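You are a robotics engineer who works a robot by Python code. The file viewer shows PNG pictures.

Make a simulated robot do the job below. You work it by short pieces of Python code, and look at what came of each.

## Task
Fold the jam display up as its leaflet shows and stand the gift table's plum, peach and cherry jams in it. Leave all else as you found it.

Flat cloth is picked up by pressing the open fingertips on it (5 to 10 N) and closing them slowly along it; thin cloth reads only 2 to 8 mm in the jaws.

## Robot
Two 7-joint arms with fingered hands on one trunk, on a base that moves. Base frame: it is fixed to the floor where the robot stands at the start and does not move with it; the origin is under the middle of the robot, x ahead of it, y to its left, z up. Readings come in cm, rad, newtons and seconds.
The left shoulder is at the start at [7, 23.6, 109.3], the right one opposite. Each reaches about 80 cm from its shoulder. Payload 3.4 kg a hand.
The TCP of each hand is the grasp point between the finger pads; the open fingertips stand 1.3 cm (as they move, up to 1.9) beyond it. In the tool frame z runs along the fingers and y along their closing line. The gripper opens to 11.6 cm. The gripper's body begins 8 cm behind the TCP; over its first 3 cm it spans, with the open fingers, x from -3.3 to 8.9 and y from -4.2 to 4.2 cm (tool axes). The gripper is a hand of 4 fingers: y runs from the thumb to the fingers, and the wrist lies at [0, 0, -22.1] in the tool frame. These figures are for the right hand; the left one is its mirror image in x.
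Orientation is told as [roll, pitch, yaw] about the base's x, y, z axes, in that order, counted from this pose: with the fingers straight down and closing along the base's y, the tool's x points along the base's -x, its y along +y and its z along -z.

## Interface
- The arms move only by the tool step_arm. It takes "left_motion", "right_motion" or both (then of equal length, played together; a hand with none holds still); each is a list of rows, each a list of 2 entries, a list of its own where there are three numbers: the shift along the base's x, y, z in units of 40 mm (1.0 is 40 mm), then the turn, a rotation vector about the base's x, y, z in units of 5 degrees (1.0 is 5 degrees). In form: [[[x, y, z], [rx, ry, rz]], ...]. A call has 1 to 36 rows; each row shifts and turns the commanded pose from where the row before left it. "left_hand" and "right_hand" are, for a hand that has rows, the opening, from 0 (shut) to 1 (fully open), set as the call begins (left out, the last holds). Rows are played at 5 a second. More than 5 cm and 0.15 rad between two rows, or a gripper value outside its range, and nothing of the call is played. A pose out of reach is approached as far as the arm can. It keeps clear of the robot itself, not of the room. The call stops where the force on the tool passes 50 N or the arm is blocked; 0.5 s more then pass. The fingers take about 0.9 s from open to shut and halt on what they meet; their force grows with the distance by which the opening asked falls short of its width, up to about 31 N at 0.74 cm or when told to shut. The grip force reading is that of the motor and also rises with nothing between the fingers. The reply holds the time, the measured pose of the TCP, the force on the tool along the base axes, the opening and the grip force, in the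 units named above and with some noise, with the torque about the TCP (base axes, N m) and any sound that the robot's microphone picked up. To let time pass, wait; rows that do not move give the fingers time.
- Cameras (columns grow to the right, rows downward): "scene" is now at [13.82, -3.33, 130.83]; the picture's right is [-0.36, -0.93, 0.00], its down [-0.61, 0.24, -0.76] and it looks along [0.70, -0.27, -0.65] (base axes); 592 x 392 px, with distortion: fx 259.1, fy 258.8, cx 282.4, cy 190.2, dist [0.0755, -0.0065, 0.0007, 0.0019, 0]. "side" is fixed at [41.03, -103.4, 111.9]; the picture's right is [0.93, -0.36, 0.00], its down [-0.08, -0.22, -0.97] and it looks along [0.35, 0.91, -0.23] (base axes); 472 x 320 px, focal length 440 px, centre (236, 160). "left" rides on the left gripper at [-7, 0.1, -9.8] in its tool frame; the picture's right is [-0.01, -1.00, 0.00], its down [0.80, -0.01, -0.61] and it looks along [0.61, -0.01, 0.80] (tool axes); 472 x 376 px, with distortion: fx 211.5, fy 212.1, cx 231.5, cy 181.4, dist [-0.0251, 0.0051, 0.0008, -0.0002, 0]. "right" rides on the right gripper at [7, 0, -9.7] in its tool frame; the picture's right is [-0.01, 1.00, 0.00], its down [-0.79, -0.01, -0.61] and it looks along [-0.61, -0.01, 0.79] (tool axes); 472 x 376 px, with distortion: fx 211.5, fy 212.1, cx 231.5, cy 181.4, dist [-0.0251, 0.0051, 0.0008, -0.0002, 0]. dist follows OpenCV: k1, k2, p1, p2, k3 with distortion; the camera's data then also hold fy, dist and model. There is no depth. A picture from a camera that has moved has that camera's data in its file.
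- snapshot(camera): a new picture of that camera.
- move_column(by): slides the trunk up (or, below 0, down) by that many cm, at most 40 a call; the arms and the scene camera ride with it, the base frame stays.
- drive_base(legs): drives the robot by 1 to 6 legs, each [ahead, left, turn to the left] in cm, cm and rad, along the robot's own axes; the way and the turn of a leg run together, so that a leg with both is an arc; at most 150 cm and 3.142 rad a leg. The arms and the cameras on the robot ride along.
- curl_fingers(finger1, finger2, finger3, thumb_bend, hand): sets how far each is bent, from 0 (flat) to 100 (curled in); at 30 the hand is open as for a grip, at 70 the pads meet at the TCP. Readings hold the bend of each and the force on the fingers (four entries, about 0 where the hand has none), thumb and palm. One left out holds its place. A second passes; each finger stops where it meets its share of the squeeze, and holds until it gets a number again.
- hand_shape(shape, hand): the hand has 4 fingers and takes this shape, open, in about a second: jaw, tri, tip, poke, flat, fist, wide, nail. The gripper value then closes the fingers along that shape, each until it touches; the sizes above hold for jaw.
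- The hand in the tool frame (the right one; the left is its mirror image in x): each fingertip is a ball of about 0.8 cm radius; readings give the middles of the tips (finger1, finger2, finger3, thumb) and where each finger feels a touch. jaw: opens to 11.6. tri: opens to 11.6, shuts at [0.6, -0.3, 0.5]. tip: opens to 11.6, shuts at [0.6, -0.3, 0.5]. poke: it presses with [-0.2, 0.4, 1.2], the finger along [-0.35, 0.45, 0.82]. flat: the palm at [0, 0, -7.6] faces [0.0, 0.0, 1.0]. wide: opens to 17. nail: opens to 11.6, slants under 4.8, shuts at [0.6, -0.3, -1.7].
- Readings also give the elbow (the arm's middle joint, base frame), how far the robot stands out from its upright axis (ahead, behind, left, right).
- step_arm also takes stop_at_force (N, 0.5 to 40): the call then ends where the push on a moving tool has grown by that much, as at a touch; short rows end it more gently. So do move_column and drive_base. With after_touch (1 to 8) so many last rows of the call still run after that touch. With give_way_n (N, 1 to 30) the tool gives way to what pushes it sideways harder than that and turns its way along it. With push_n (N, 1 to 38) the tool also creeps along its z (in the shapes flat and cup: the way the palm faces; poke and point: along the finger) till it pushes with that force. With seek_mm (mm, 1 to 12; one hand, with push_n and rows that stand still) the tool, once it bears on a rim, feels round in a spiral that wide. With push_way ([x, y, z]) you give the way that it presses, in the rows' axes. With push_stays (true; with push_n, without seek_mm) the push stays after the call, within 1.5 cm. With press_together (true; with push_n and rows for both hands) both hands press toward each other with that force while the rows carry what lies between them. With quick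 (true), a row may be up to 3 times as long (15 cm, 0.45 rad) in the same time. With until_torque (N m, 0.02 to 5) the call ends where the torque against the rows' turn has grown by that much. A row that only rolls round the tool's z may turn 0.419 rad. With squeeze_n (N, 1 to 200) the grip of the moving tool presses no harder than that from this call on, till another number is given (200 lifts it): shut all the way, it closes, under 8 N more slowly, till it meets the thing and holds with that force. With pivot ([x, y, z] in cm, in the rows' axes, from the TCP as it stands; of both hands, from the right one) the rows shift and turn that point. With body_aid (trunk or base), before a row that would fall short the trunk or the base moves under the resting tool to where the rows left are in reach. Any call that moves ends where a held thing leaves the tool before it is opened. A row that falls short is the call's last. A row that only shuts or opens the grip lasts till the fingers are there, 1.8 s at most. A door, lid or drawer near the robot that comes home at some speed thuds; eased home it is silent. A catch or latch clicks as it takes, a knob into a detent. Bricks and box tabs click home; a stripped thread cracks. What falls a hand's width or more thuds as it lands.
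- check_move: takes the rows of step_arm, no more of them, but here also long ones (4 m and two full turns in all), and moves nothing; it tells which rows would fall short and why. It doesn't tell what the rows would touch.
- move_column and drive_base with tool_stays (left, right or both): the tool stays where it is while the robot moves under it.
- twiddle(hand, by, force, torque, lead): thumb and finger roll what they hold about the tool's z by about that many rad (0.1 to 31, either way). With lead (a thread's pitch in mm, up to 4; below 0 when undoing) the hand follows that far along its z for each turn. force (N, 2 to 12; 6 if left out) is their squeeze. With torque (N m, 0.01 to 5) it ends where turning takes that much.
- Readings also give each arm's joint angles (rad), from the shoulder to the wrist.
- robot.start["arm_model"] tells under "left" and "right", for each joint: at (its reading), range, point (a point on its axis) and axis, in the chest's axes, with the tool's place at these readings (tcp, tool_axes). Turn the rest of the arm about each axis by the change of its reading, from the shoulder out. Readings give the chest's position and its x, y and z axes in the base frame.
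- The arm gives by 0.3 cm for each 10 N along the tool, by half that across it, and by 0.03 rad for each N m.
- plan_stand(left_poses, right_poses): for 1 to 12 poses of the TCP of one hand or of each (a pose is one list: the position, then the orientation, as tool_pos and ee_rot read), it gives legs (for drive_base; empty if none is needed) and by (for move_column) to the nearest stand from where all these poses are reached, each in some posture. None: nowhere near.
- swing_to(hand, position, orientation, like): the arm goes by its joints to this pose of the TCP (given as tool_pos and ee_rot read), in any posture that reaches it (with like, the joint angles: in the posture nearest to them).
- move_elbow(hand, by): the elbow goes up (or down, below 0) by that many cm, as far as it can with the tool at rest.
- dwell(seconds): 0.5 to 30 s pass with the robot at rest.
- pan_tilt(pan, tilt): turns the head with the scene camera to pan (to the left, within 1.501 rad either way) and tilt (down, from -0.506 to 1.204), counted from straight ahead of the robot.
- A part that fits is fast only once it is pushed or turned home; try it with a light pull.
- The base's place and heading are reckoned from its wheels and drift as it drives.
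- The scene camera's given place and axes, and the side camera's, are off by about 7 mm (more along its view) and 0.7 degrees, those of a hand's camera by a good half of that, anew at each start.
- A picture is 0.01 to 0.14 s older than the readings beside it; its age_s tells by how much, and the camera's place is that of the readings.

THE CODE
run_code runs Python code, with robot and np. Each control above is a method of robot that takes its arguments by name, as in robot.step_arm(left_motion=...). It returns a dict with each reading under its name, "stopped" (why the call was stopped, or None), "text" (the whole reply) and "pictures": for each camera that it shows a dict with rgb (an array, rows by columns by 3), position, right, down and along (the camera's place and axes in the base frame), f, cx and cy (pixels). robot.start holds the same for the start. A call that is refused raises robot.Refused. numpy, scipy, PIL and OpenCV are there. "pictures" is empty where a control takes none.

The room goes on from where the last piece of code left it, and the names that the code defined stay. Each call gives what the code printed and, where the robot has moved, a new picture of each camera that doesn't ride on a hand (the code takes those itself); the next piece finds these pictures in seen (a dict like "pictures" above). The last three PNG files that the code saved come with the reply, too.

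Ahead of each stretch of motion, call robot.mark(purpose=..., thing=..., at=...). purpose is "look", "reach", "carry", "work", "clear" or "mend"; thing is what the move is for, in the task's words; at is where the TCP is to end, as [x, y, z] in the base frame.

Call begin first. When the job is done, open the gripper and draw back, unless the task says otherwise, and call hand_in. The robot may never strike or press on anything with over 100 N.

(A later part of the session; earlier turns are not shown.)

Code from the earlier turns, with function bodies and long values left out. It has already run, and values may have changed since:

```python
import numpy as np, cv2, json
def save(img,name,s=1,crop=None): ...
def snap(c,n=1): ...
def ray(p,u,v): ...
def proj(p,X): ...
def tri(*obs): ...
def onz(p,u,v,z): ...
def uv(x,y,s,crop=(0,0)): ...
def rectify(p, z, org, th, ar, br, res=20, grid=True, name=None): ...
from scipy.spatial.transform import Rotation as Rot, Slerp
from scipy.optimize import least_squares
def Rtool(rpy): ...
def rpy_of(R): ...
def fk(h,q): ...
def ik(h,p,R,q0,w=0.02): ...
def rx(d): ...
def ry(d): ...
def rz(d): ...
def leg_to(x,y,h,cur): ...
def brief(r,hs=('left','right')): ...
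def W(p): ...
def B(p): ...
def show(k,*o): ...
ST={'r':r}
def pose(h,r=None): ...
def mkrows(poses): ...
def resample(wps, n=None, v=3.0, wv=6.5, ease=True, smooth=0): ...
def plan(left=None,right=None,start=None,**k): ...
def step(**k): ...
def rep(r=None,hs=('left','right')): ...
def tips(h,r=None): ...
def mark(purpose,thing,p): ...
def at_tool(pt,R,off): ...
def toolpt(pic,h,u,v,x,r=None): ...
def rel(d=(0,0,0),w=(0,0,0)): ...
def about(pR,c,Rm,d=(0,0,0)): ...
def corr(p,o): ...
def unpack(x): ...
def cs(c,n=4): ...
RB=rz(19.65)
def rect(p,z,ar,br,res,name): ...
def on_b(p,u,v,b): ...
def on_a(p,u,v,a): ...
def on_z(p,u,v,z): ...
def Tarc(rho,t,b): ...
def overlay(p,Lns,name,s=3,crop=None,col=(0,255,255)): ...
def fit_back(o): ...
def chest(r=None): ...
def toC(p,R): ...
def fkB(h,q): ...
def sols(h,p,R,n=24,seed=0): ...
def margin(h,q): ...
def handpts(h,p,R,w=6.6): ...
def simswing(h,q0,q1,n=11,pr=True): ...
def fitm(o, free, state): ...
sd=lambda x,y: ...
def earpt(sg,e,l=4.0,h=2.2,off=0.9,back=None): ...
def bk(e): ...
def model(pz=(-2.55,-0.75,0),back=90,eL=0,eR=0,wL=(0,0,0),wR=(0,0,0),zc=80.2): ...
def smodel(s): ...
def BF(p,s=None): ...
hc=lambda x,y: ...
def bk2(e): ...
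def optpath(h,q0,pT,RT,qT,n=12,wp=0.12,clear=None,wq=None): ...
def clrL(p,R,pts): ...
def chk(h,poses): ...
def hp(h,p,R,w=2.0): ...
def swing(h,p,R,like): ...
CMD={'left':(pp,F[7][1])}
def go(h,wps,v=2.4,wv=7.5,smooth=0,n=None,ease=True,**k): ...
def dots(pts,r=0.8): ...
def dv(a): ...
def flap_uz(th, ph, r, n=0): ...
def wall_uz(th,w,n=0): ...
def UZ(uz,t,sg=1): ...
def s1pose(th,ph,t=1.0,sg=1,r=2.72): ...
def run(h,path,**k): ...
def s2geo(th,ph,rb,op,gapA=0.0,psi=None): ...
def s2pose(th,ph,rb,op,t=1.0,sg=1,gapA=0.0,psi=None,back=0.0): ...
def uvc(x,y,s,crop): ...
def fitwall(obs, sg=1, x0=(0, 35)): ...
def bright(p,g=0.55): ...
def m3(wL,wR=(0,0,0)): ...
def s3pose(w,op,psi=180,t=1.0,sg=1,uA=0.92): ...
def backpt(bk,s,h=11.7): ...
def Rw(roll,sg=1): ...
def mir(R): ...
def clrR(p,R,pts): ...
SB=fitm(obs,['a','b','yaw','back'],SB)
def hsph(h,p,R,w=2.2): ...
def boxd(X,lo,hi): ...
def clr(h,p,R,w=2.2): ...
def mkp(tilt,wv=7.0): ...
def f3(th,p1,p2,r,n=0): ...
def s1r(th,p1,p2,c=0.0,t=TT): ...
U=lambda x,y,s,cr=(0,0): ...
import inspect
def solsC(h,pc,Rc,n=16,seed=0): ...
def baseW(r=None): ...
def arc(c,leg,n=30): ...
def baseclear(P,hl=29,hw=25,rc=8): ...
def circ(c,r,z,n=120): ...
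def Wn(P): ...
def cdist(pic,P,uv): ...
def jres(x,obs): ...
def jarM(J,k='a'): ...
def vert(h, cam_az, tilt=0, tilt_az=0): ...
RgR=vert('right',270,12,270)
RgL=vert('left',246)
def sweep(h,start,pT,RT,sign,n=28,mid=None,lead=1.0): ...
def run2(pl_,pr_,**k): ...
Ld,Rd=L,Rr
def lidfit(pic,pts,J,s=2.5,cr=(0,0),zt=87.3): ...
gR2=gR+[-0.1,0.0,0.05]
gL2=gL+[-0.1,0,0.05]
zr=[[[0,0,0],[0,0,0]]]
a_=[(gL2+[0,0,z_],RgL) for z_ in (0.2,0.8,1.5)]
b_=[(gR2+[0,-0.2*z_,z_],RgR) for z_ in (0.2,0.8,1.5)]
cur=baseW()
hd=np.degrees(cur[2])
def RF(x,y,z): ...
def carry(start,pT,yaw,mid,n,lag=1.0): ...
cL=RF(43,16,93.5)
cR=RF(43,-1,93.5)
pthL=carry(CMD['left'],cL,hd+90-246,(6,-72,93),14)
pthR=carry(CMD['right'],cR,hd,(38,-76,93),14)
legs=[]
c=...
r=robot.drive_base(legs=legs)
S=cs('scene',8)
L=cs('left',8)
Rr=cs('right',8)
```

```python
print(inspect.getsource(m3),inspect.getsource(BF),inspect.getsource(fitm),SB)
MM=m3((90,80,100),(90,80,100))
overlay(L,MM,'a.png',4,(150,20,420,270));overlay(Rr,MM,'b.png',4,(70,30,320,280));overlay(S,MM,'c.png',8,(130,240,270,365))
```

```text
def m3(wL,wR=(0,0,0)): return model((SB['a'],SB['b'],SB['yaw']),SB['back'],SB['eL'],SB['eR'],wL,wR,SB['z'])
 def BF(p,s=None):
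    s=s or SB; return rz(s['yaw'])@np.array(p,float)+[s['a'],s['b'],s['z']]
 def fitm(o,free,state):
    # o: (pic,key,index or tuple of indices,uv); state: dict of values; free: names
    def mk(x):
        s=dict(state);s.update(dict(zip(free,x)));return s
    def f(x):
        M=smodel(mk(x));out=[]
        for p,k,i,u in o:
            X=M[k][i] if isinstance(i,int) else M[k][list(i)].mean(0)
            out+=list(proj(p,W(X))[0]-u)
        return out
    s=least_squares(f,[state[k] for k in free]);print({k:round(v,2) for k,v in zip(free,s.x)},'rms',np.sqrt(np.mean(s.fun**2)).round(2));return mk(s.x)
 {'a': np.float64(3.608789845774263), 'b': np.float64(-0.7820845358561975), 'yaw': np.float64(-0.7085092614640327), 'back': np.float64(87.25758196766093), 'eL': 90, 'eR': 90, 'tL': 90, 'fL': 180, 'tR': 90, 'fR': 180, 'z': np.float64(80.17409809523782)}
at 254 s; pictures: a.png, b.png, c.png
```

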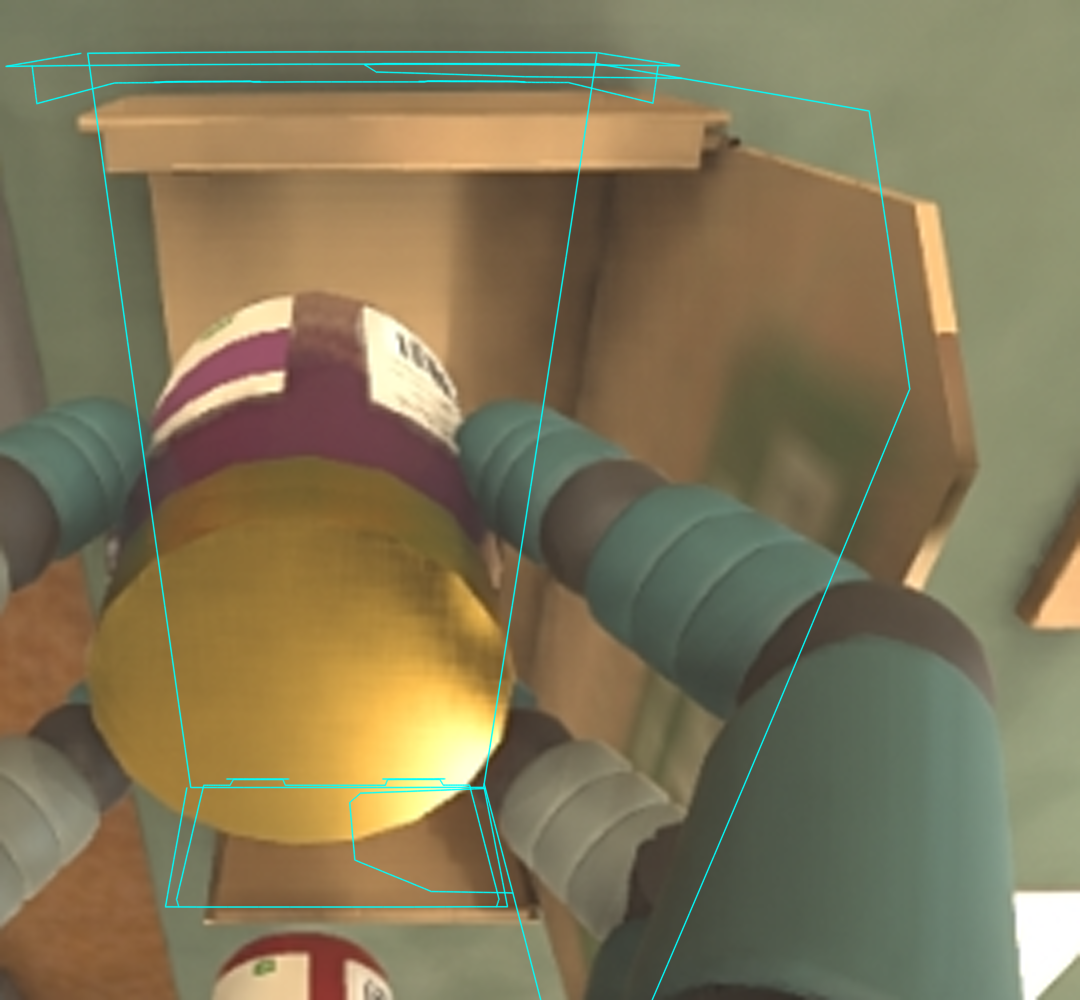

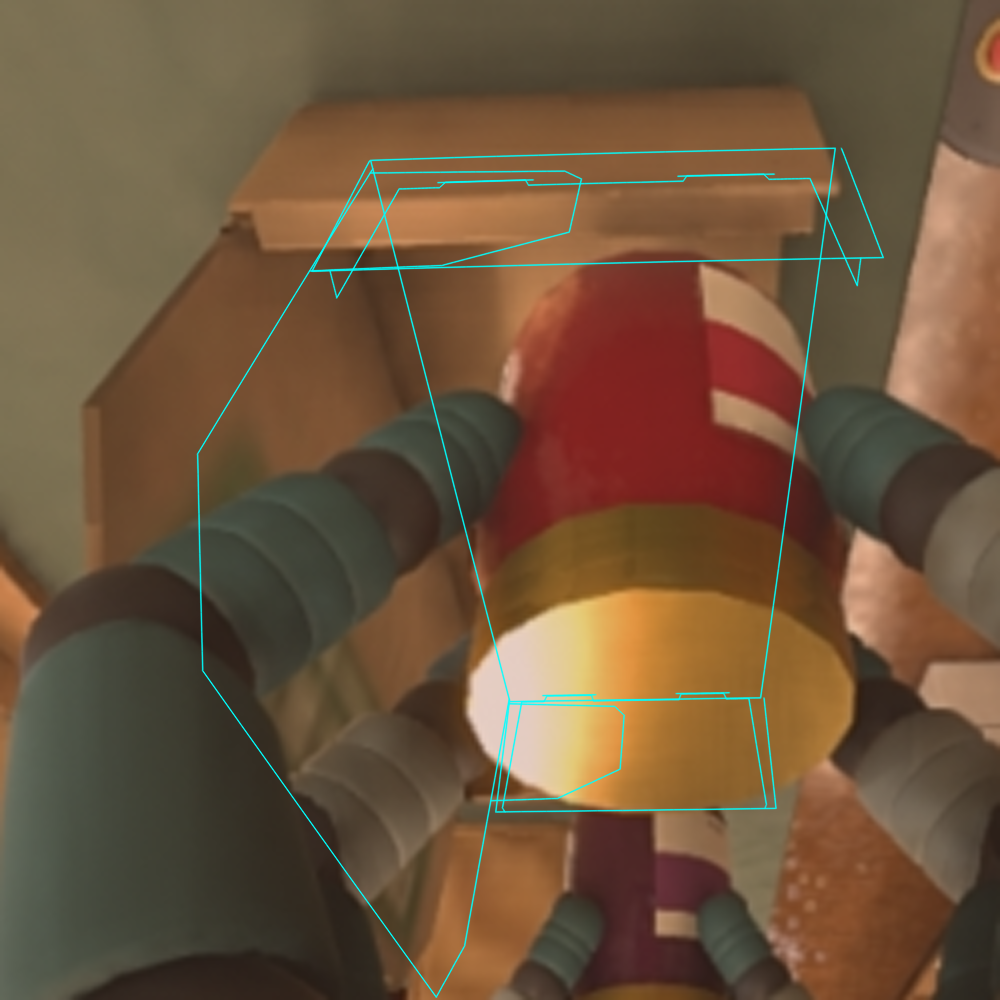

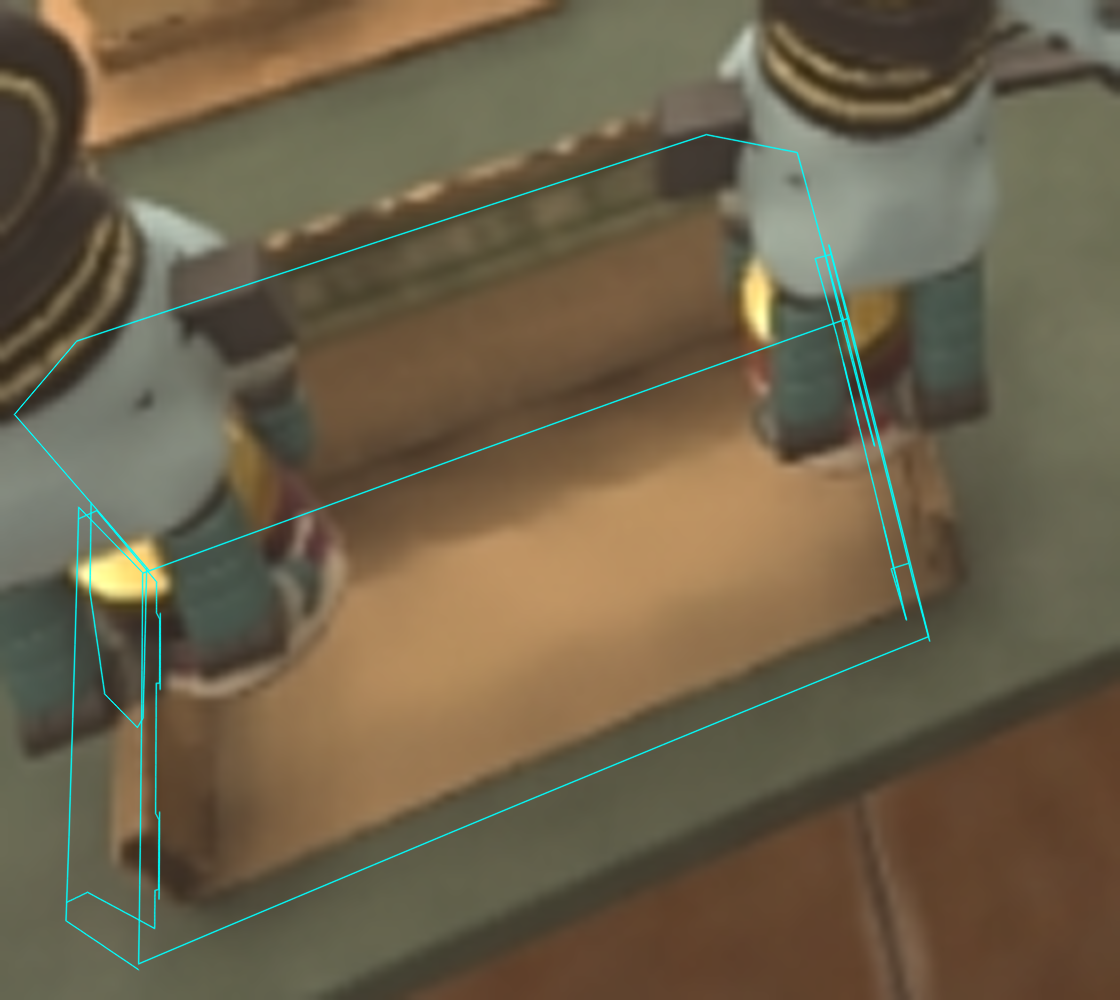

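```python
M0=model((0,0,0),SB['back'],90,90,(90,80,100),(90,80,100),0)
for k in M0: print(k,np.round(M0[k],2).tolist())
cl_,cr_,cs_=(150,20),(70,30),(130,240)
wb=abs(np.array(M0[list(M0)[0]])[:,1]).max()
bk_=np.array(M0['back']) if 'back' in M0 else None
obsT=[(L,(0,wb,5.6),U(80,124,4,cl_)),(L,(11.3,wb,5.6),U(730,118,4,cl_)),(L,(0,-wb,5.6),U(205,922,4,cl_)),(L,(11.3,-wb,5.6),U(538,920,4,cl_)),
 (Rr,(0,-wb,0),U(800,88,4,cr_)),(Rr,(11.3,-wb,0),U(305,103,4,cr_)),(Rr,(0,-wb,5.6),U(838,188,4,cr_)),(Rr,(11.3,-wb,5.6),U(230,206,4,cr_)),
 (S,(0,wb,0),U(190,905,8,cs_)),(S,(0,-wb,0),U(965,578,8,cs_))]
def fT(x,ob): return np.concatenate([proj(p,W(rz(x[2])@np.array(X,float)+[x[0],x[1],80.17]))[0]-u for p,X,u in ob])
for nm_,ob in (('all',obsT),('L',obsT[:4]),('R',obsT[4:8]),('S',obsT[8:])):
    s=least_squares(fT,[5,-2,0],args=(ob,));print(nm_,s.x.round(2),np.abs(s.fun).mean().round(2))
    if nm_=='all': xT=s.x
SBold=dict(SB);SB=dict(SB,a=xT[0],b=xT[1],yaw=xT[2])
MM=m3((90,80,100),(90,80,100))
overlay(L,MM,'a.png',4,(150,20,420,270));overlay(Rr,MM,'b.png',4,(70,30,320,280));overlay(S,MM,'c.png',8,(130,240,270,365))
```

```text
base [[0.0, 11.7, 0.0], [0.0, -11.7, 0.0], [11.35, -11.7, 0.0], [11.35, 11.7, 0.0], [0.0, 11.7, 0.0]]
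back [[11.35, 11.5, 0.0], [11.87, 11.5, 10.94], [11.99, 9.0, 13.43], [11.99, -9.0, 13.43], [11.87, -11.5, 10.94], [11.35, -11.5, 0.0]]
earL [[11.59, 11.5, 5.04], [8.84, 11.5, 4.98], [6.27, 11.5, 3.65], [6.14, 11.5, 0.95], [6.57, 11.5, 0.48], [11.36, 11.5, 0.25]]
outL [[-0.15, 11.7, 0.0], [-0.15, 11.7, 5.45], [11.37, 11.7, 5.45], [11.37, 11.7, 0.0]]
inL [[0.3, 11.7, 5.45], [0.3, 11.16, 5.55], [0.6, 11.16, 0.4], [1.6, 11.16, 0.4], [1.7, 11.16, 0.1], [3.6, 11.16, 0.1], [3.7, 11.16, 0.4], [7.5, 11.16, 0.4], [7.6, 11.16, 0.1], [9.6, 11.16, 0.1], [9.7, 11.16, 0.4], [10.7, 11.16, 0.4], [11.0, 11.16, 5.55], [11.0, 11.7, 5.45]]
slotL2 [[1.43, 11.15, 0.08], [3.83, 11.15, 0.08]]
slotL8 [[7.4, 11.15, 0.08], [9.8, 11.15, 0.08]]
earR [[11.59, -11.5, 5.04], [8.84, -11.5, 4.98], [6.27, -11.5, 3.65], [6.14, -11.5, 0.95], [6.57, -11.5, 0.48], [11.36, -11.5, 0.25]]
outR [[-0.15, -11.7, 0.0], [-0.15, -11.7, 5.45], [11.37, -11.7, 5.45], [11.37, -11.7, 0.0]]
inR [[0.3, -11.7, 5.45], [0.3, -11.16, 5.55], [0.6, -11.16, 0.4], [1.6, -11.16, 0.4], [1.7, -11.16, 0.1], [3.6, -11.16, 0.1], [3.7, -11.16, 0.4], [7.5, -11.16, 0.4], [7.6, -11.16, 0.1], [9.6, -11.16, 0.1], [9.7, -11.16, 0.4], [10.7, -11.16, 0.4], [11.0, -11.16, 5.55], [11.0, -11.7, 5.45]]
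slotR2 [[1.43, -11.15, 0.08], [3.83, -11.15, 0.08]]
slotR8 [[7.4, -11.15, 0.08], [9.8, -11.15, 0.08]]
all [ 4.69 -1.93 -0.54] 2.17
L [ 4.72 -1.62 -0.36] 0.45
R [ 4.66 -2.2  -0.67] 0.9
S [ 4.69 -2.25  0.19] 0.26
at 254 s; pictures: a.png, b.png, c.png
```

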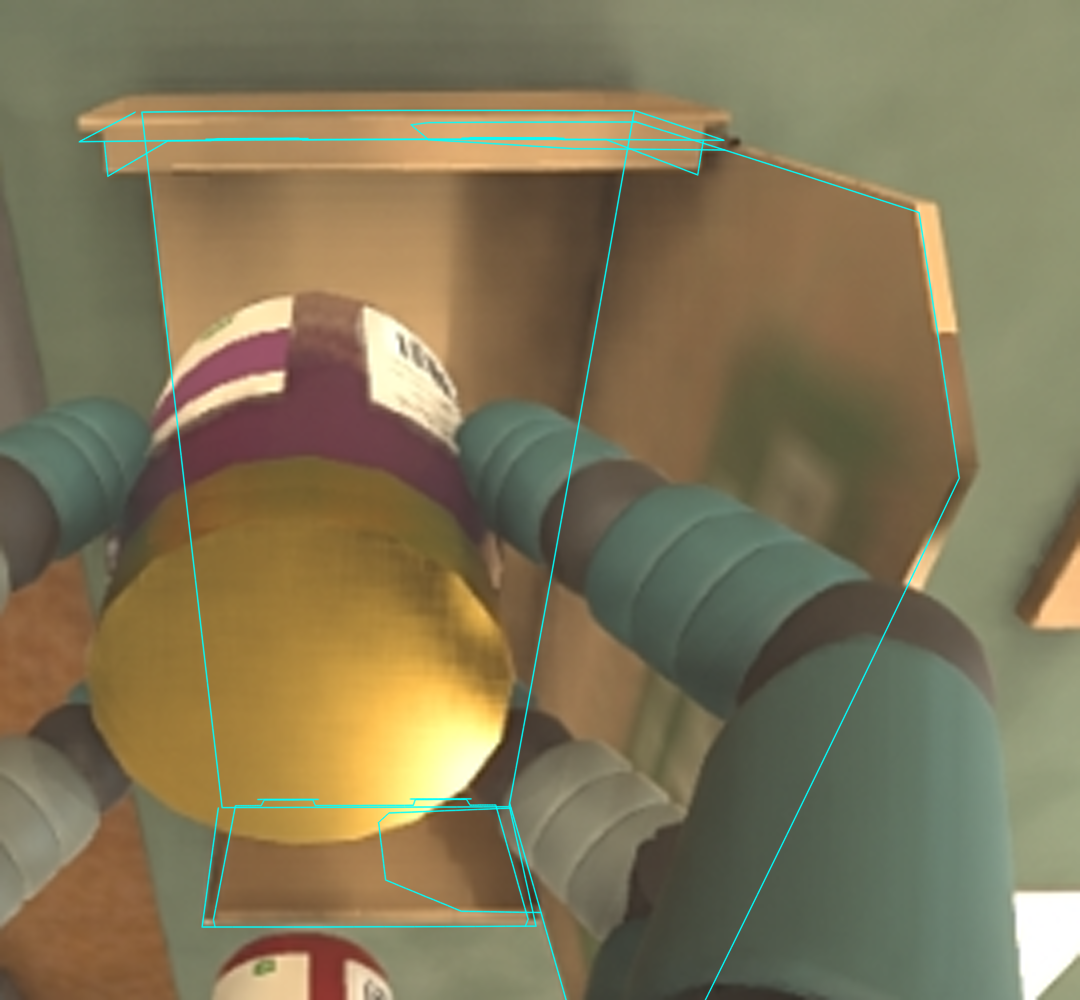

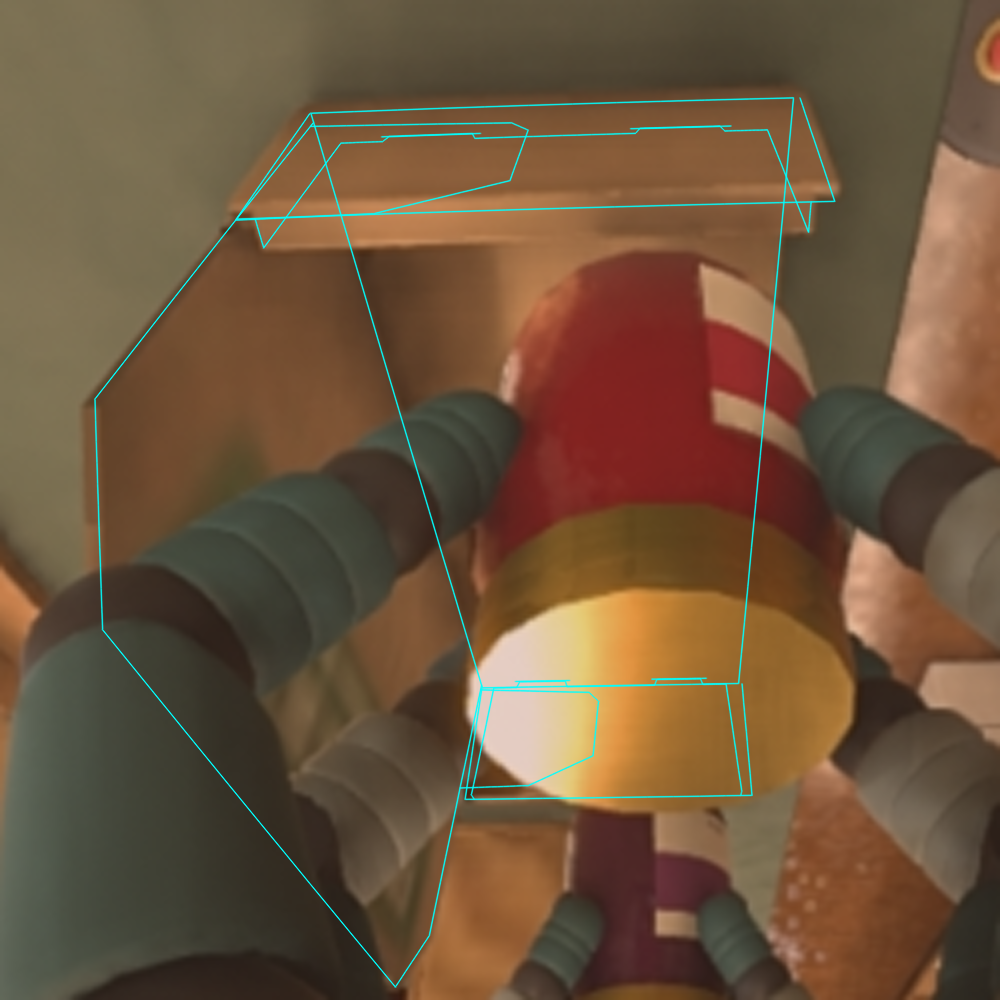

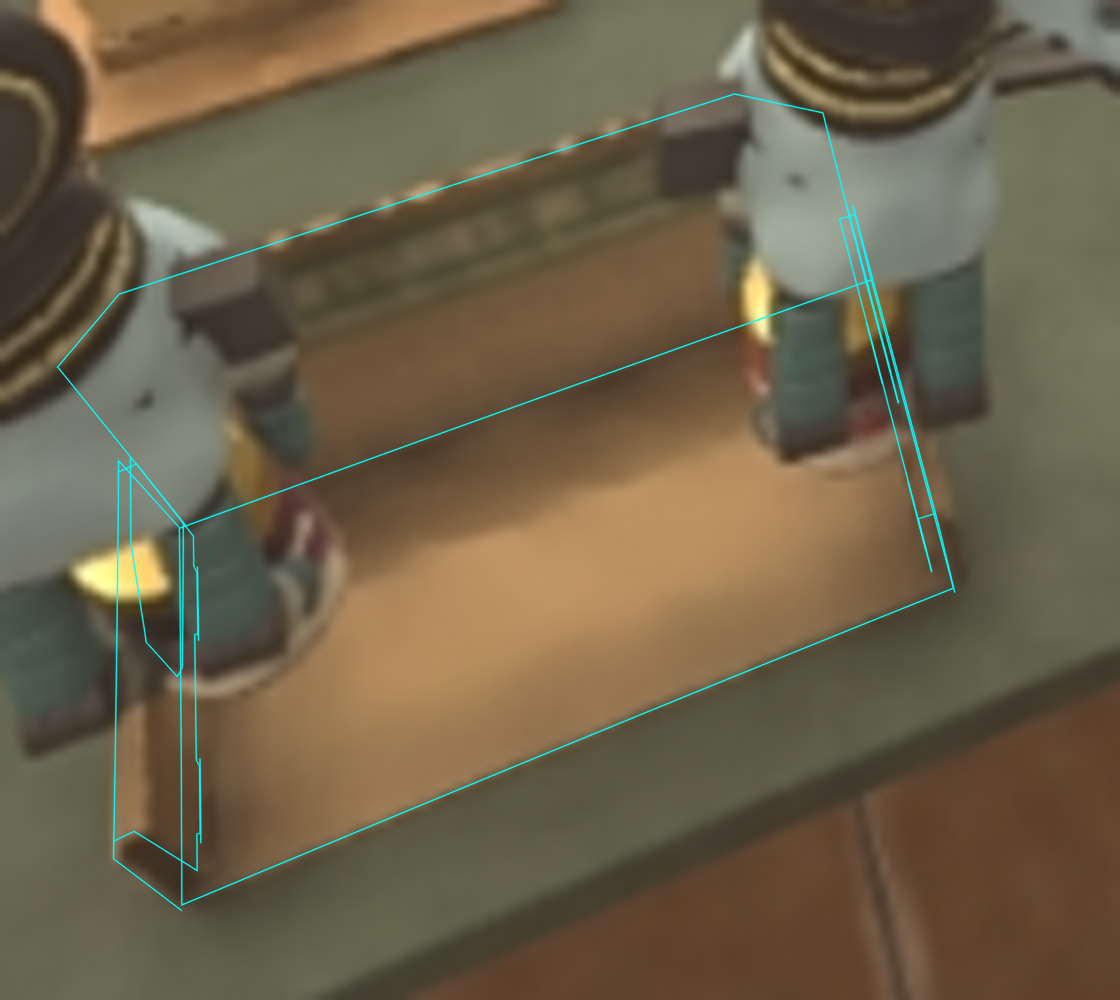

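```python
def toolray(pic,u,v,ps,xp):
    o,d=ray(pic,u,v);p,R=ps;o=R.T@(B(o)-p);d=R.T@RB.T@d;return (o+d*(xp-o[0])/d[0]).round(2)
pl_,pr_=pose('left'),pose('right')
print('L held',[toolray(L,*U(x,y,1.7),pl_,-1.9).tolist() for x,y in [(485,235),(630,320),(680,322),(690,480)]])
print('R held',[toolray(Rr,*U(x-802.4,y,1.7),pr_,1.9).tolist() for x,y in [(1112,242),(980,330),(928,332),(915,480)]])
pd=(np.array([5.82,-70.91,92.31]),RgL)
print('L 8.1',[toolray(Ld,*U(x,y,2.5),pd,-1.9).tolist() for x,y in [(800,343),(975,490),(1066,505),(1045,780)]])
for h,pic in (('left',L),('right',Rr)):
    p,R=pose(h);T_=np.array(ST['r'][h+'_fingertips']);print(h,((proj(pic,Wn(p+T_@R.T))+0.5)*1.7).round(0).tolist())
print(pl_[1].round(3),pr_[1].round(3))
```

```text
L held [[-1.9, -3.13, 0.22], [-1.9, -5.38, -3.71], [-1.9, -6.42, -3.77], [-1.9, -4.41, -7.11]]
R held [[1.9, -2.55, -0.09], [1.9, -4.66, -4.19], [1.9, -5.78, -4.25], [1.9, -4.01, -7.5]]
L 8.1 [[-1.9, -4.92, 0.03], [-1.9, -5.8, -4.3], [-1.9, -6.82, -4.58], [-1.9, -4.3, -7.76]]
left [[292.0, 231.0], [325.0, 328.0], [442.0, 332.0], [471.0, 234.0]]
right [[476.0, 233.0], [456.0, 325.0], [339.0, 327.0], [317.0, 234.0]]
[[-0.024 -1.    -0.001]
 [-1.     0.024  0.   ]
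 [ 0.     0.001 -1.   ]] [[-0.026 -1.     0.004]
 [-0.977  0.026  0.211]
 [-0.211  0.002 -0.977]]
at 254 s; pictures: none, as the robot has not moved
```

```python
CMD['left']=pose('left');CMD['right']=pose('right')
tL=BF([4.7,6.7-0.34,0]);tL[2]=85.15;tR=BF([4.7,-6.7+0.16,0]);tR[2]=85.15
print(tL,tR)
pthL=carry(CMD['left'],tL+[0,0,1.1],0.9,(tL[0]-0.3,tL[1],93.0),9)
pthR=carry(CMD['right'],tR+[0,0,1.1],0.9,(tR[0]-0.3,tR[1]+0.5,94.0),9)
print(np.array([p for p,_ in pthR]).round(1))
ck=chk('left',[CMD['left']]+pthL)+chk('right',[CMD['right']]+pthR);print(ck)
assert ck==['every row is in reach']*2
mark('carry','plum and cherry jams',tR)
r=run2(pthL,pthR);rep()
S=cs('scene',8);L=cs('left',8);Rr=cs('right',8);SD=cs('side',8)
save(S['rgb'],'a.png',7,(120,215,280,365));save(np.hstack([L['rgb'],Rr['rgb']]),'c.png',1.7);save(SD['rgb'],'b.png',7,(100,110,240,230))
```

```text
[ 9.45090189  4.38302802 85.15      ] [ 9.32851064 -8.51639137 85.15      ]
[[  8.2 -11.6  93.5]
 [  8.4 -10.8  93.4]
 [  8.6 -10.   93.1]
 [  8.8  -9.4  92.4]
 [  8.9  -8.9  91.4]
 [  9.1  -8.6  90.1]
 [  9.2  -8.5  88.5]
 [  9.3  -8.5  87.1]
 [  9.3  -8.5  86.2]]
['every row is in reach', 'every row is in reach']
t 257.3 stopped None chest z 131.03
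left [ 9.44  4.23 86.16] z [ 0.   -0.01 -1.  ] y [-1.    0.01 -0.  ] F [-0.2 -0.8 -2.6] w 3.7 ff [17.6, 12.8, 17.7, 0.1, 16.9, 0.0] q [ 0.52  0.54 -0.92  1.64  0.73 -1.57 -2.33] elb [-13.  25. 111.]
right [ 9.23 -8.5  86.52] z [ 0.    0.21 -0.98] y [-1.    0.01 -0.  ] F [-1.2  0.3 -1.6] w 3.46 ff [18.6, 17.2, 16.7, 0.1, 17.7, 0.0] q [ 0.62  0.16 -1.03  1.37  0.73 -1.43 -2.24] elb [-11. -36. 110.]
   left_touch : [[-1.75, 2.07, 0.38], [1.5, 1.59, 0.42], [1.51, -1.8, 0.35], [-1.6, -2.39, 0.3]]
   right_touch : [[1.59, 2.17, 0.53], [-1.64, 1.98, 0.38], [-1.65, -1.78, 0.37], [1.66, -2.06, 0.39]]
   left joints allow a turn about the tool's z of : [0.873, -3.84]
   right joints allow a turn about the tool's z of : [2.269, -0.873]
at 257 s; pictures: scene, side, a.png, c.png, b.png
```

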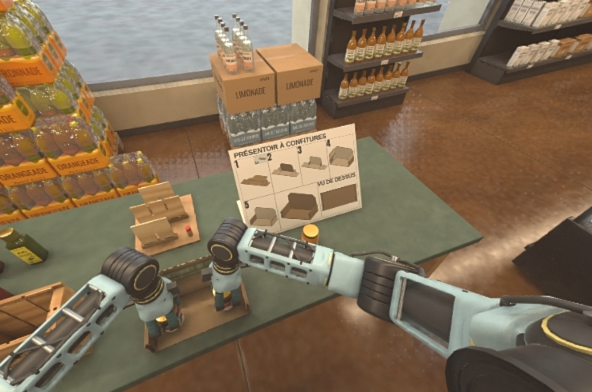

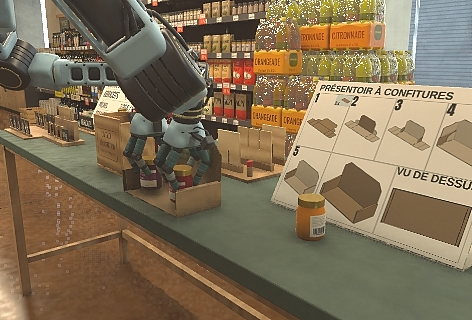

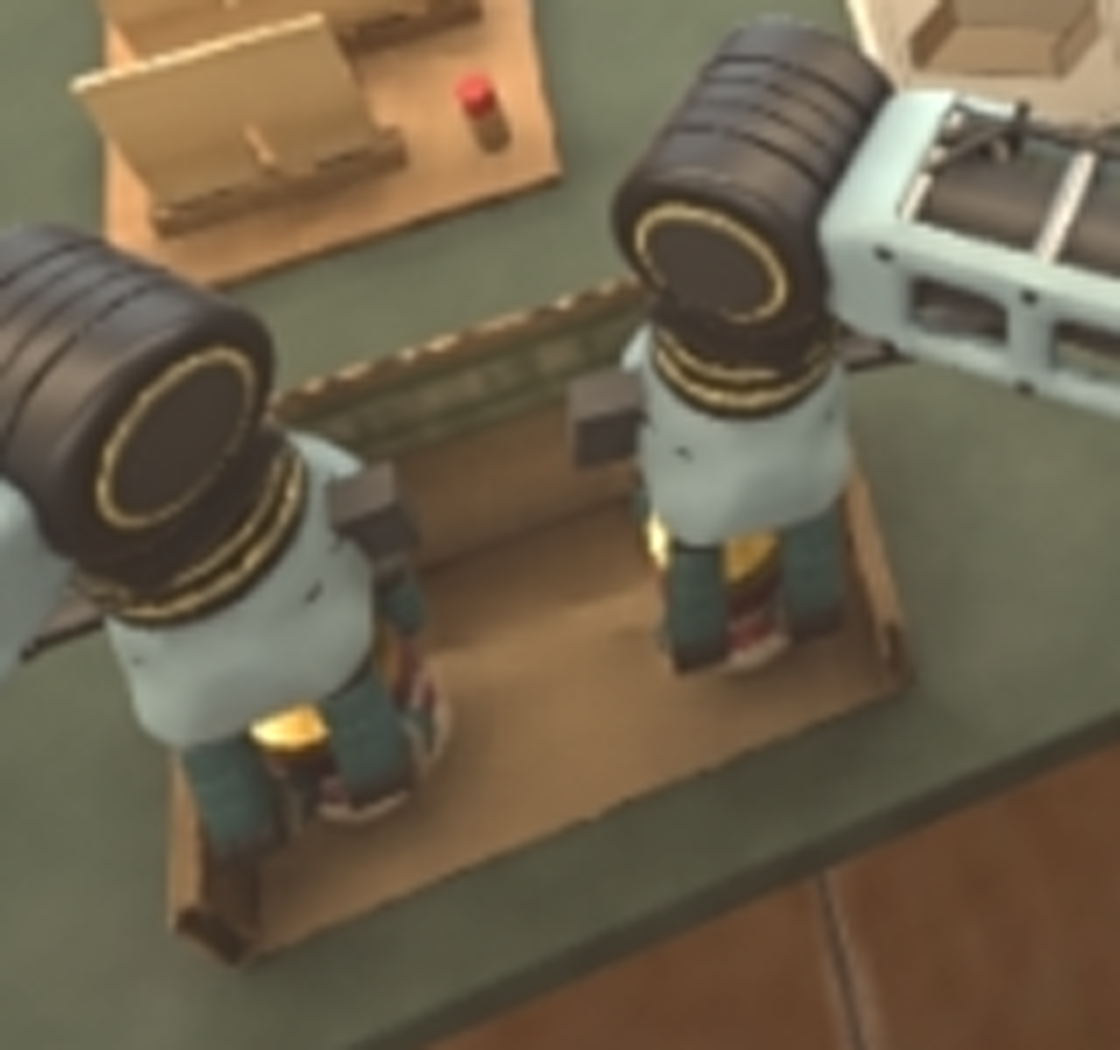

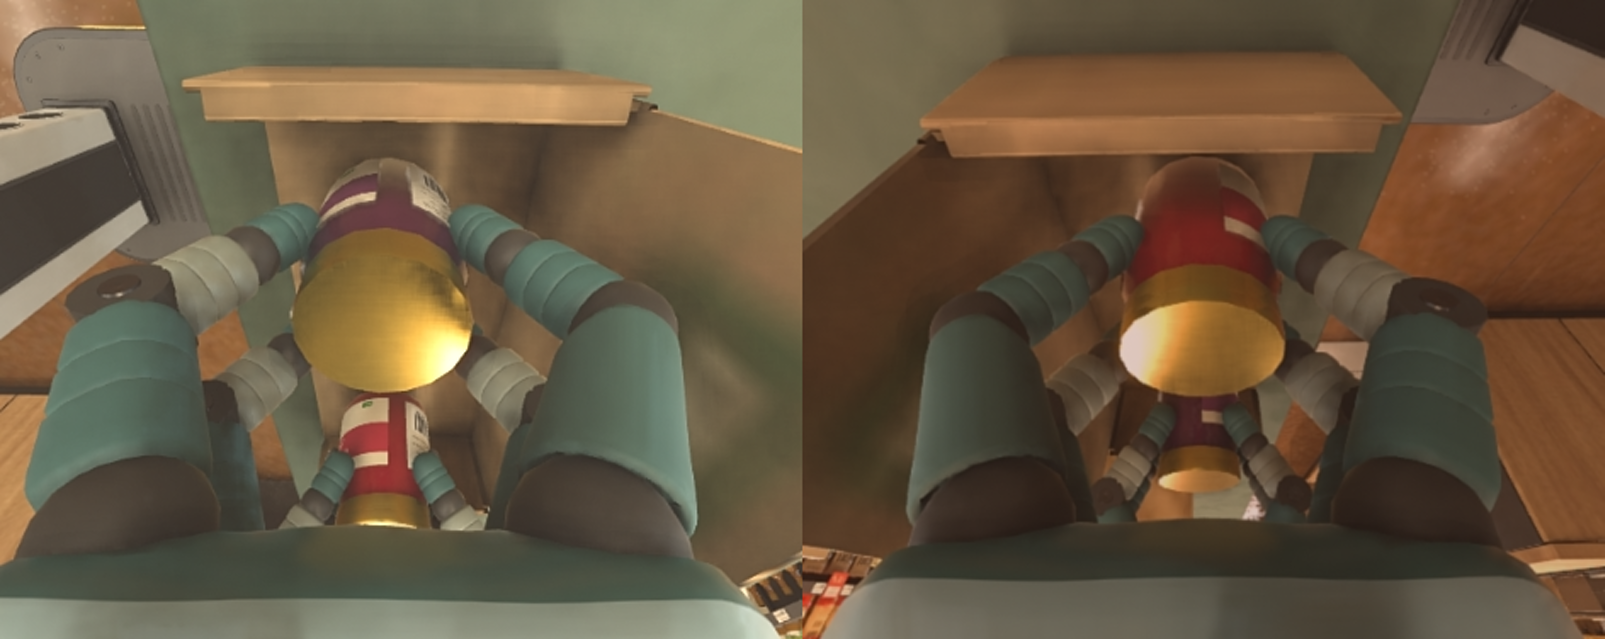

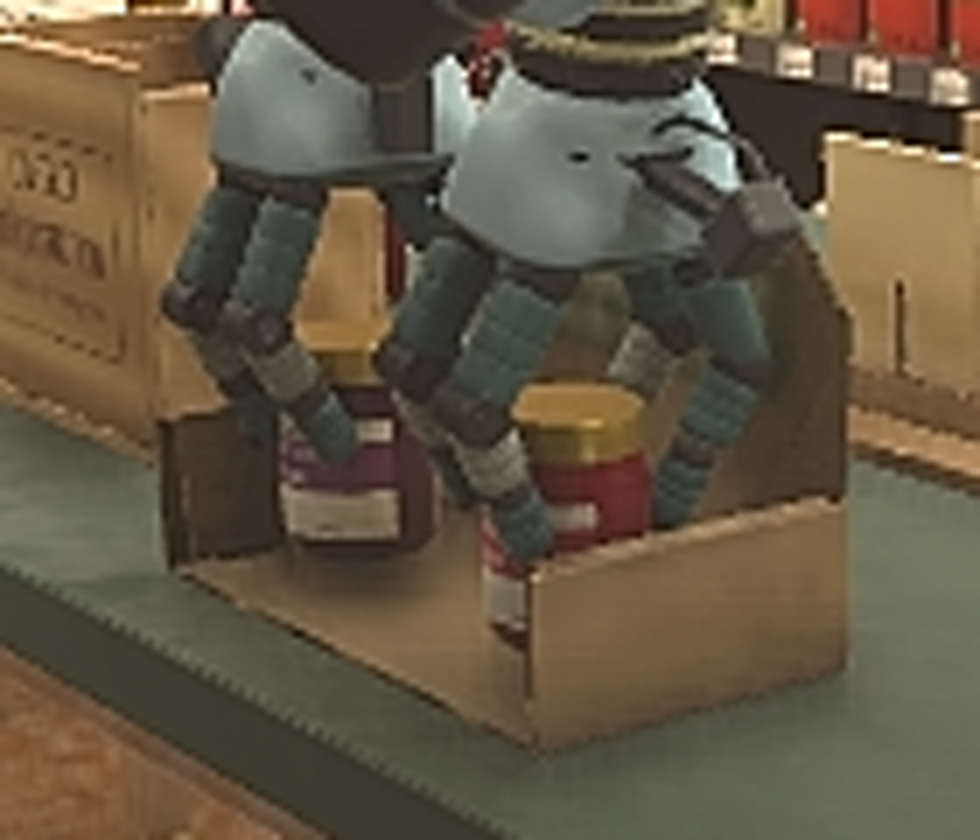

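```python
mark('carry','plum and cherry jams',tR)
n_=7
a_=[(CMD['left'][0]+[0,0.1*i/n_,-1.3*i/n_],CMD['left'][1]) for i in range(1,n_+1)]
b_=[(CMD['right'][0]+[0,0,-1.55*i/n_],CMD['right'][1]) for i in range(1,n_+1)]
r=run2(a_,b_,stop_at_force=4);rep()
```

```text
t 259.3 stopped stopped in row 7 (right hand): the force on the tool changed by as much as was asked; the commanded pose now lies on the row's line, as far along as the tool got chest z 131.02
left [ 9.42  4.18 85.16] z [ 0.   -0.01 -1.  ] y [-1.    0.01 -0.  ] F [ 0.3 -0.2 -1.7] w 3.74 ff [17.8, 13.0, 17.9, 0.1, 17.2, 0.1] q [ 0.52  0.53 -0.93  1.61  0.72 -1.54 -2.34] elb [-13.  25. 110.]
right [ 9.31 -8.58 85.24] z [ 0.    0.21 -0.98] y [-1.    0.01 -0.  ] F [ 0.4 -0.1 -0.9] w 3.45 ff [18.8, 17.3, 17.0, 0.0, 17.9, 0.0] q [ 0.61  0.15 -1.04  1.34  0.72 -1.4  -2.26] elb [-11. -36. 110.]
   left_touch : [[-1.74, 2.1, 0.41], [1.51, 1.59, 0.43], [1.48, -1.73, 0.39], [-1.56, -2.36, 0.28]]
   right_touch : [[1.62, 2.1, 0.53], [-1.5, 1.98, 0.32], [-1.52, -1.8, 0.49], [1.78, -1.92, 0.42]]
   left joints allow a turn about the tool's z of : [0.873, -4.014]
   right joints allow a turn about the tool's z of : [2.443, -0.873]
   stopped in row 7 (right hand) : the force on the tool changed by as much as was asked; the commanded pose now lies on the row's line, as far along as the tool got
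at 259 s; pictures: scene, side
```

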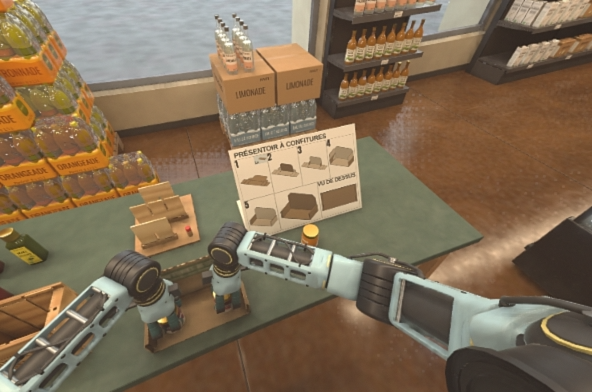

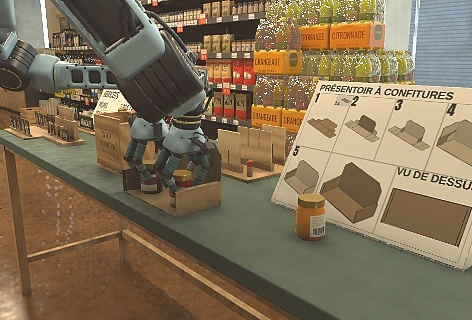

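```python
mark('clear','plum and cherry jams',tR)
r=step(left_motion=zr,right_motion=zr,left_hand=0.5,right_hand=0.5);rep()
S=cs('scene',8);L=cs('left',8);Rr=cs('right',8)
JO=np.array([18.5,-37.5,2.34,87.3,1.2,2.4])
overlay(S,jarM(JO),'a.png',14,(285,210,335,260));save(np.hstack([L['rgb'],Rr['rgb']]),'c.png',1.7)
```

```text
t 260.5 stopped None chest z 131.08
left [ 9.36  4.17 85.21] z [ 0.   -0.01 -1.  ] y [-1.    0.01 -0.  ] F [1.3 0.3 0.6] w 5.87 ff [0.1, 0.0, 0.1, 0.1, 0.0, 0.0] q [ 0.52  0.53 -0.93  1.61  0.72 -1.54 -2.34] elb [-13.  25. 110.]
right [ 9.26 -8.5  85.25] z [ 0.    0.21 -0.98] y [-1.    0.01 -0.  ] F [-0.3 -0.5 -0.1] w 5.84 ff [0.1, 0.0, 0.0, 0.0, 0.0, 0.0] q [ 0.61  0.15 -1.04  1.34  0.72 -1.39 -2.26] elb [-11. -36. 110.]
   left_mean force : [-0.03, -0.07, -0.81]
   right_mean force : [-0.08, 0.44, -0.03]
   left joints allow a turn about the tool's z of : [0.873, -4.014]
   right joints allow a turn about the tool's z of : [2.443, -0.873]
at 261 s; pictures: scene, side, a.png, c.png
```

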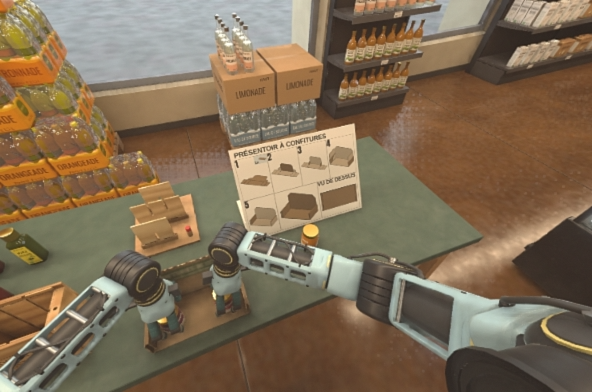

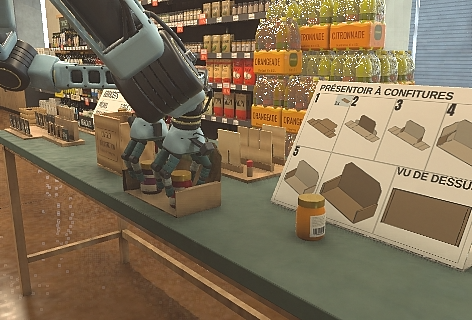

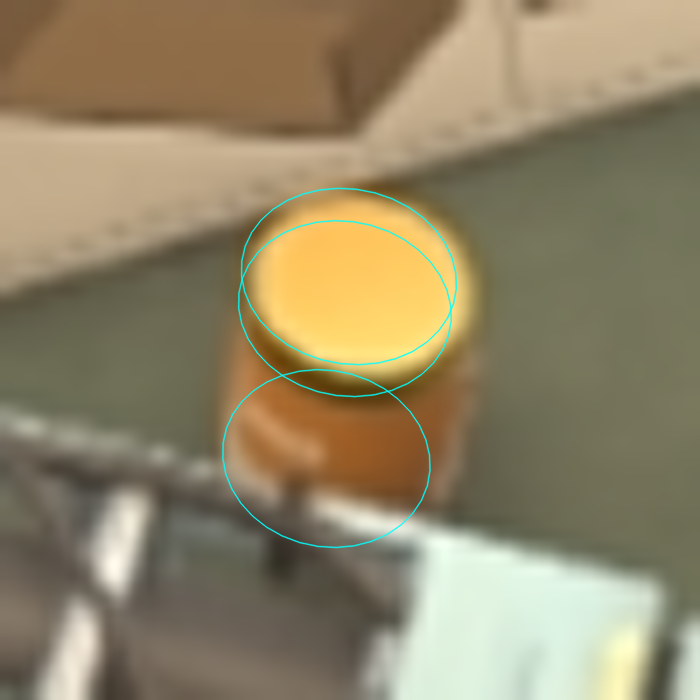

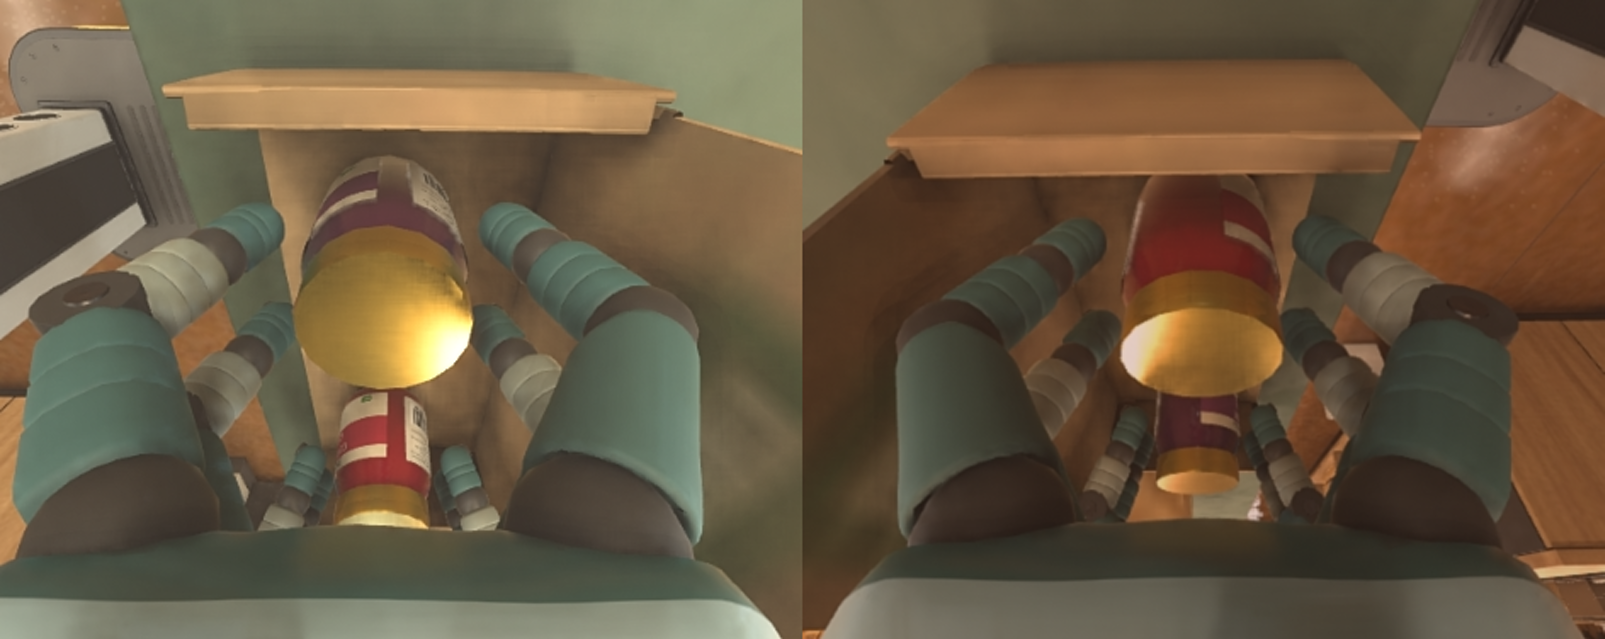

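```python
jo=on_z(S,*U(360,285,14,(285,210)),87.3);print(jo);JO[:2]=jo[:2]
CMD['left']=pose('left');CMD['right']=pose('right')
def bez(Ps,t):
    Ps=[np.array(p,float) for p in Ps]
    while len(Ps)>1: Ps=[(1-t)*a+t*b for a,b in zip(Ps[:-1],Ps[1:])]
    return Ps[0]
def flow(start,ctrl,RT,n,r0=0.0,r1=1.0):
    # bezier for the place; the turn runs from share r0 to r1 of the way
    p0_,R0_=start;w=np.ones(n);w[0]=w[-1]=0.4;w[1]=w[-2]=0.8;u=np.cumsum(w)/w.sum()
    rv=Rot.from_matrix(RT@R0_.T).as_rotvec()
    return [(bez([p0_]+list(ctrl),t),Rot.from_rotvec(rv*np.clip((t-r0)/(r1-r0),0,1)).as_matrix()@R0_) for t in u]
RgO=vert('right',158);gO=np.array([JO[0],JO[1],84.95]);preO=gO+[0,0,7.5]
n_=22
pthR=flow(CMD['right'],[(9.2,-8.6,93),(9.0,-8.6,97),(8,-22,97),(17,-37.5,96),preO],RgO,n_,0.2)
parkL=np.array([1,18,97.]);RpL=vert('left',90,18,180)
pthL=flow(CMD['left'],[(9.35,4.2,93),(9.2,4.2,96),(3,10,97),parkL],RpL,n_,0.3)
print(chk('left',[CMD['left']]+pthL),chk('right',[CMD['right']]+pthR))
print(max(np.linalg.norm(r_[1])*5 for r_ in mkrows([CMD['right']]+pthR)),max(np.linalg.norm(r_[0])*4 for r_ in mkrows([CMD['right']]+pthR)))
def hs2(h,p,R,w):
    sx=1 if h=='right' else -1
    P=[[x,s*(w+(5.65-w)*f),0.45-4.7*f,0.8+0.25*f] for x in(-1.9,1.9) for s in(-1,1) for f in (0,0.25,0.5,0.75,1)]+[[x,s*4.4,-6,1.05] for x in(-1.9,1.9) for s in(-1,1)]+[[sx*7.5,0,-9.8,1.8],[-sx*4,0,-10,1.8],[0,0,-11,4.3],[0,0,-17,4.5],[0,0,-22,6.3]]
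    P=np.array(P);return p+P[:,:3]@R.T,P[:,3]
def jard(X,c): 
    q=np.c_[np.linalg.norm(X[:,:2]-c[:2],axis=1)-2.65,np.abs(X[:,2]-83.9)-3.7];return np.linalg.norm(np.maximum(q,0),axis=1)+np.minimum(q.max(1),0)
jars={'plum':BF([4.7,6.55,0]),'cherry':BF([4.6,-6.7,0]),'peach':JO}
def clears(h,p,R,w,skip=()):
    X,rr_=hs2(h,p,R,w);Xt=(X-BF([0,0,0]))@rz(SB['yaw']);Xb=Xt.copy();Xb[:,0]-=0.048*Xb[:,2]
    o=dict(back=(boxd(Xb,np.array([11.35,-11.5,0]),np.array([11.7,11.5,13.45]))-rr_).min(),wall=min((boxd(Xt*[1,s,1],np.array([0,11.1,0]),np.array([11.4,11.9,5.7]))-rr_).min() for s in(1,-1)),
      box=(boxd(X,np.array([11,23,80]),np.array([22,40,95.2]))-rr_).min(),leaf=np.where(X[:,1]<-14,(25.2+(X[:,2]-80.1)*0.577-X[:,0])*0.866-rr_,99).min())
    for k,c in jars.items():
        if k not in skip: o[k]=(jard(X,c)-rr_).min()
    return o
for h,pt in (('left',pthL),('right',pthR)):
    C_=[clears(h,p,R,3.72) for p,R in pt];print(h,{k:(round(min(c[k] for c in C_),2),int(np.argmin([c[k] for c in C_]))) for k in C_[0]})
    print(np.array([p for p,_ in pt[:10]]).round(1).tolist())
```

```text
[ 18.14 -37.61  87.3 ]
['every row is in reach'] ['every row is in reach']
6.8626811083168295 2.6218760005531405
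left {'back': (np.float64(0.53), 0), 'wall': (np.float64(2.25), 0), 'box': (np.float64(6.68), 21), 'leaf': (np.float64(99.0), 0), 'plum': (np.float64(0.47), 2), 'cherry': (np.float64(8.1), 0), 'peach': (np.float64(35.35), 0)}
[[9.4, 4.2, 85.8], [9.4, 4.2, 86.9], [9.3, 4.2, 88.2], [9.3, 4.3, 89.4], [9.1, 4.4, 90.5], [9.0, 4.5, 91.5], [8.7, 4.8, 92.3], [8.5, 5.1, 93.1], [8.1, 5.5, 93.8], [7.7, 5.9, 94.4]]
right {'back': (np.float64(0.48), 0), 'wall': (np.float64(1.72), 0), 'box': (np.float64(28.02), 0), 'leaf': (np.float64(8.53), 21), 'plum': (np.float64(8.26), 0), 'cherry': (np.float64(0.57), 0), 'peach': (np.float64(3.86), 21)}
[[9.3, -8.5, 86.0], [9.2, -8.6, 87.4], [9.2, -8.7, 89.0], [9.2, -9.0, 90.4], [9.2, -9.5, 91.6], [9.2, -10.3, 92.7], [9.2, -11.3, 93.6], [9.4, -12.7, 94.4], [9.6, -14.3, 94.9], [9.9, -16.1, 95.4]]
at 261 s; pictures: scene, side
```

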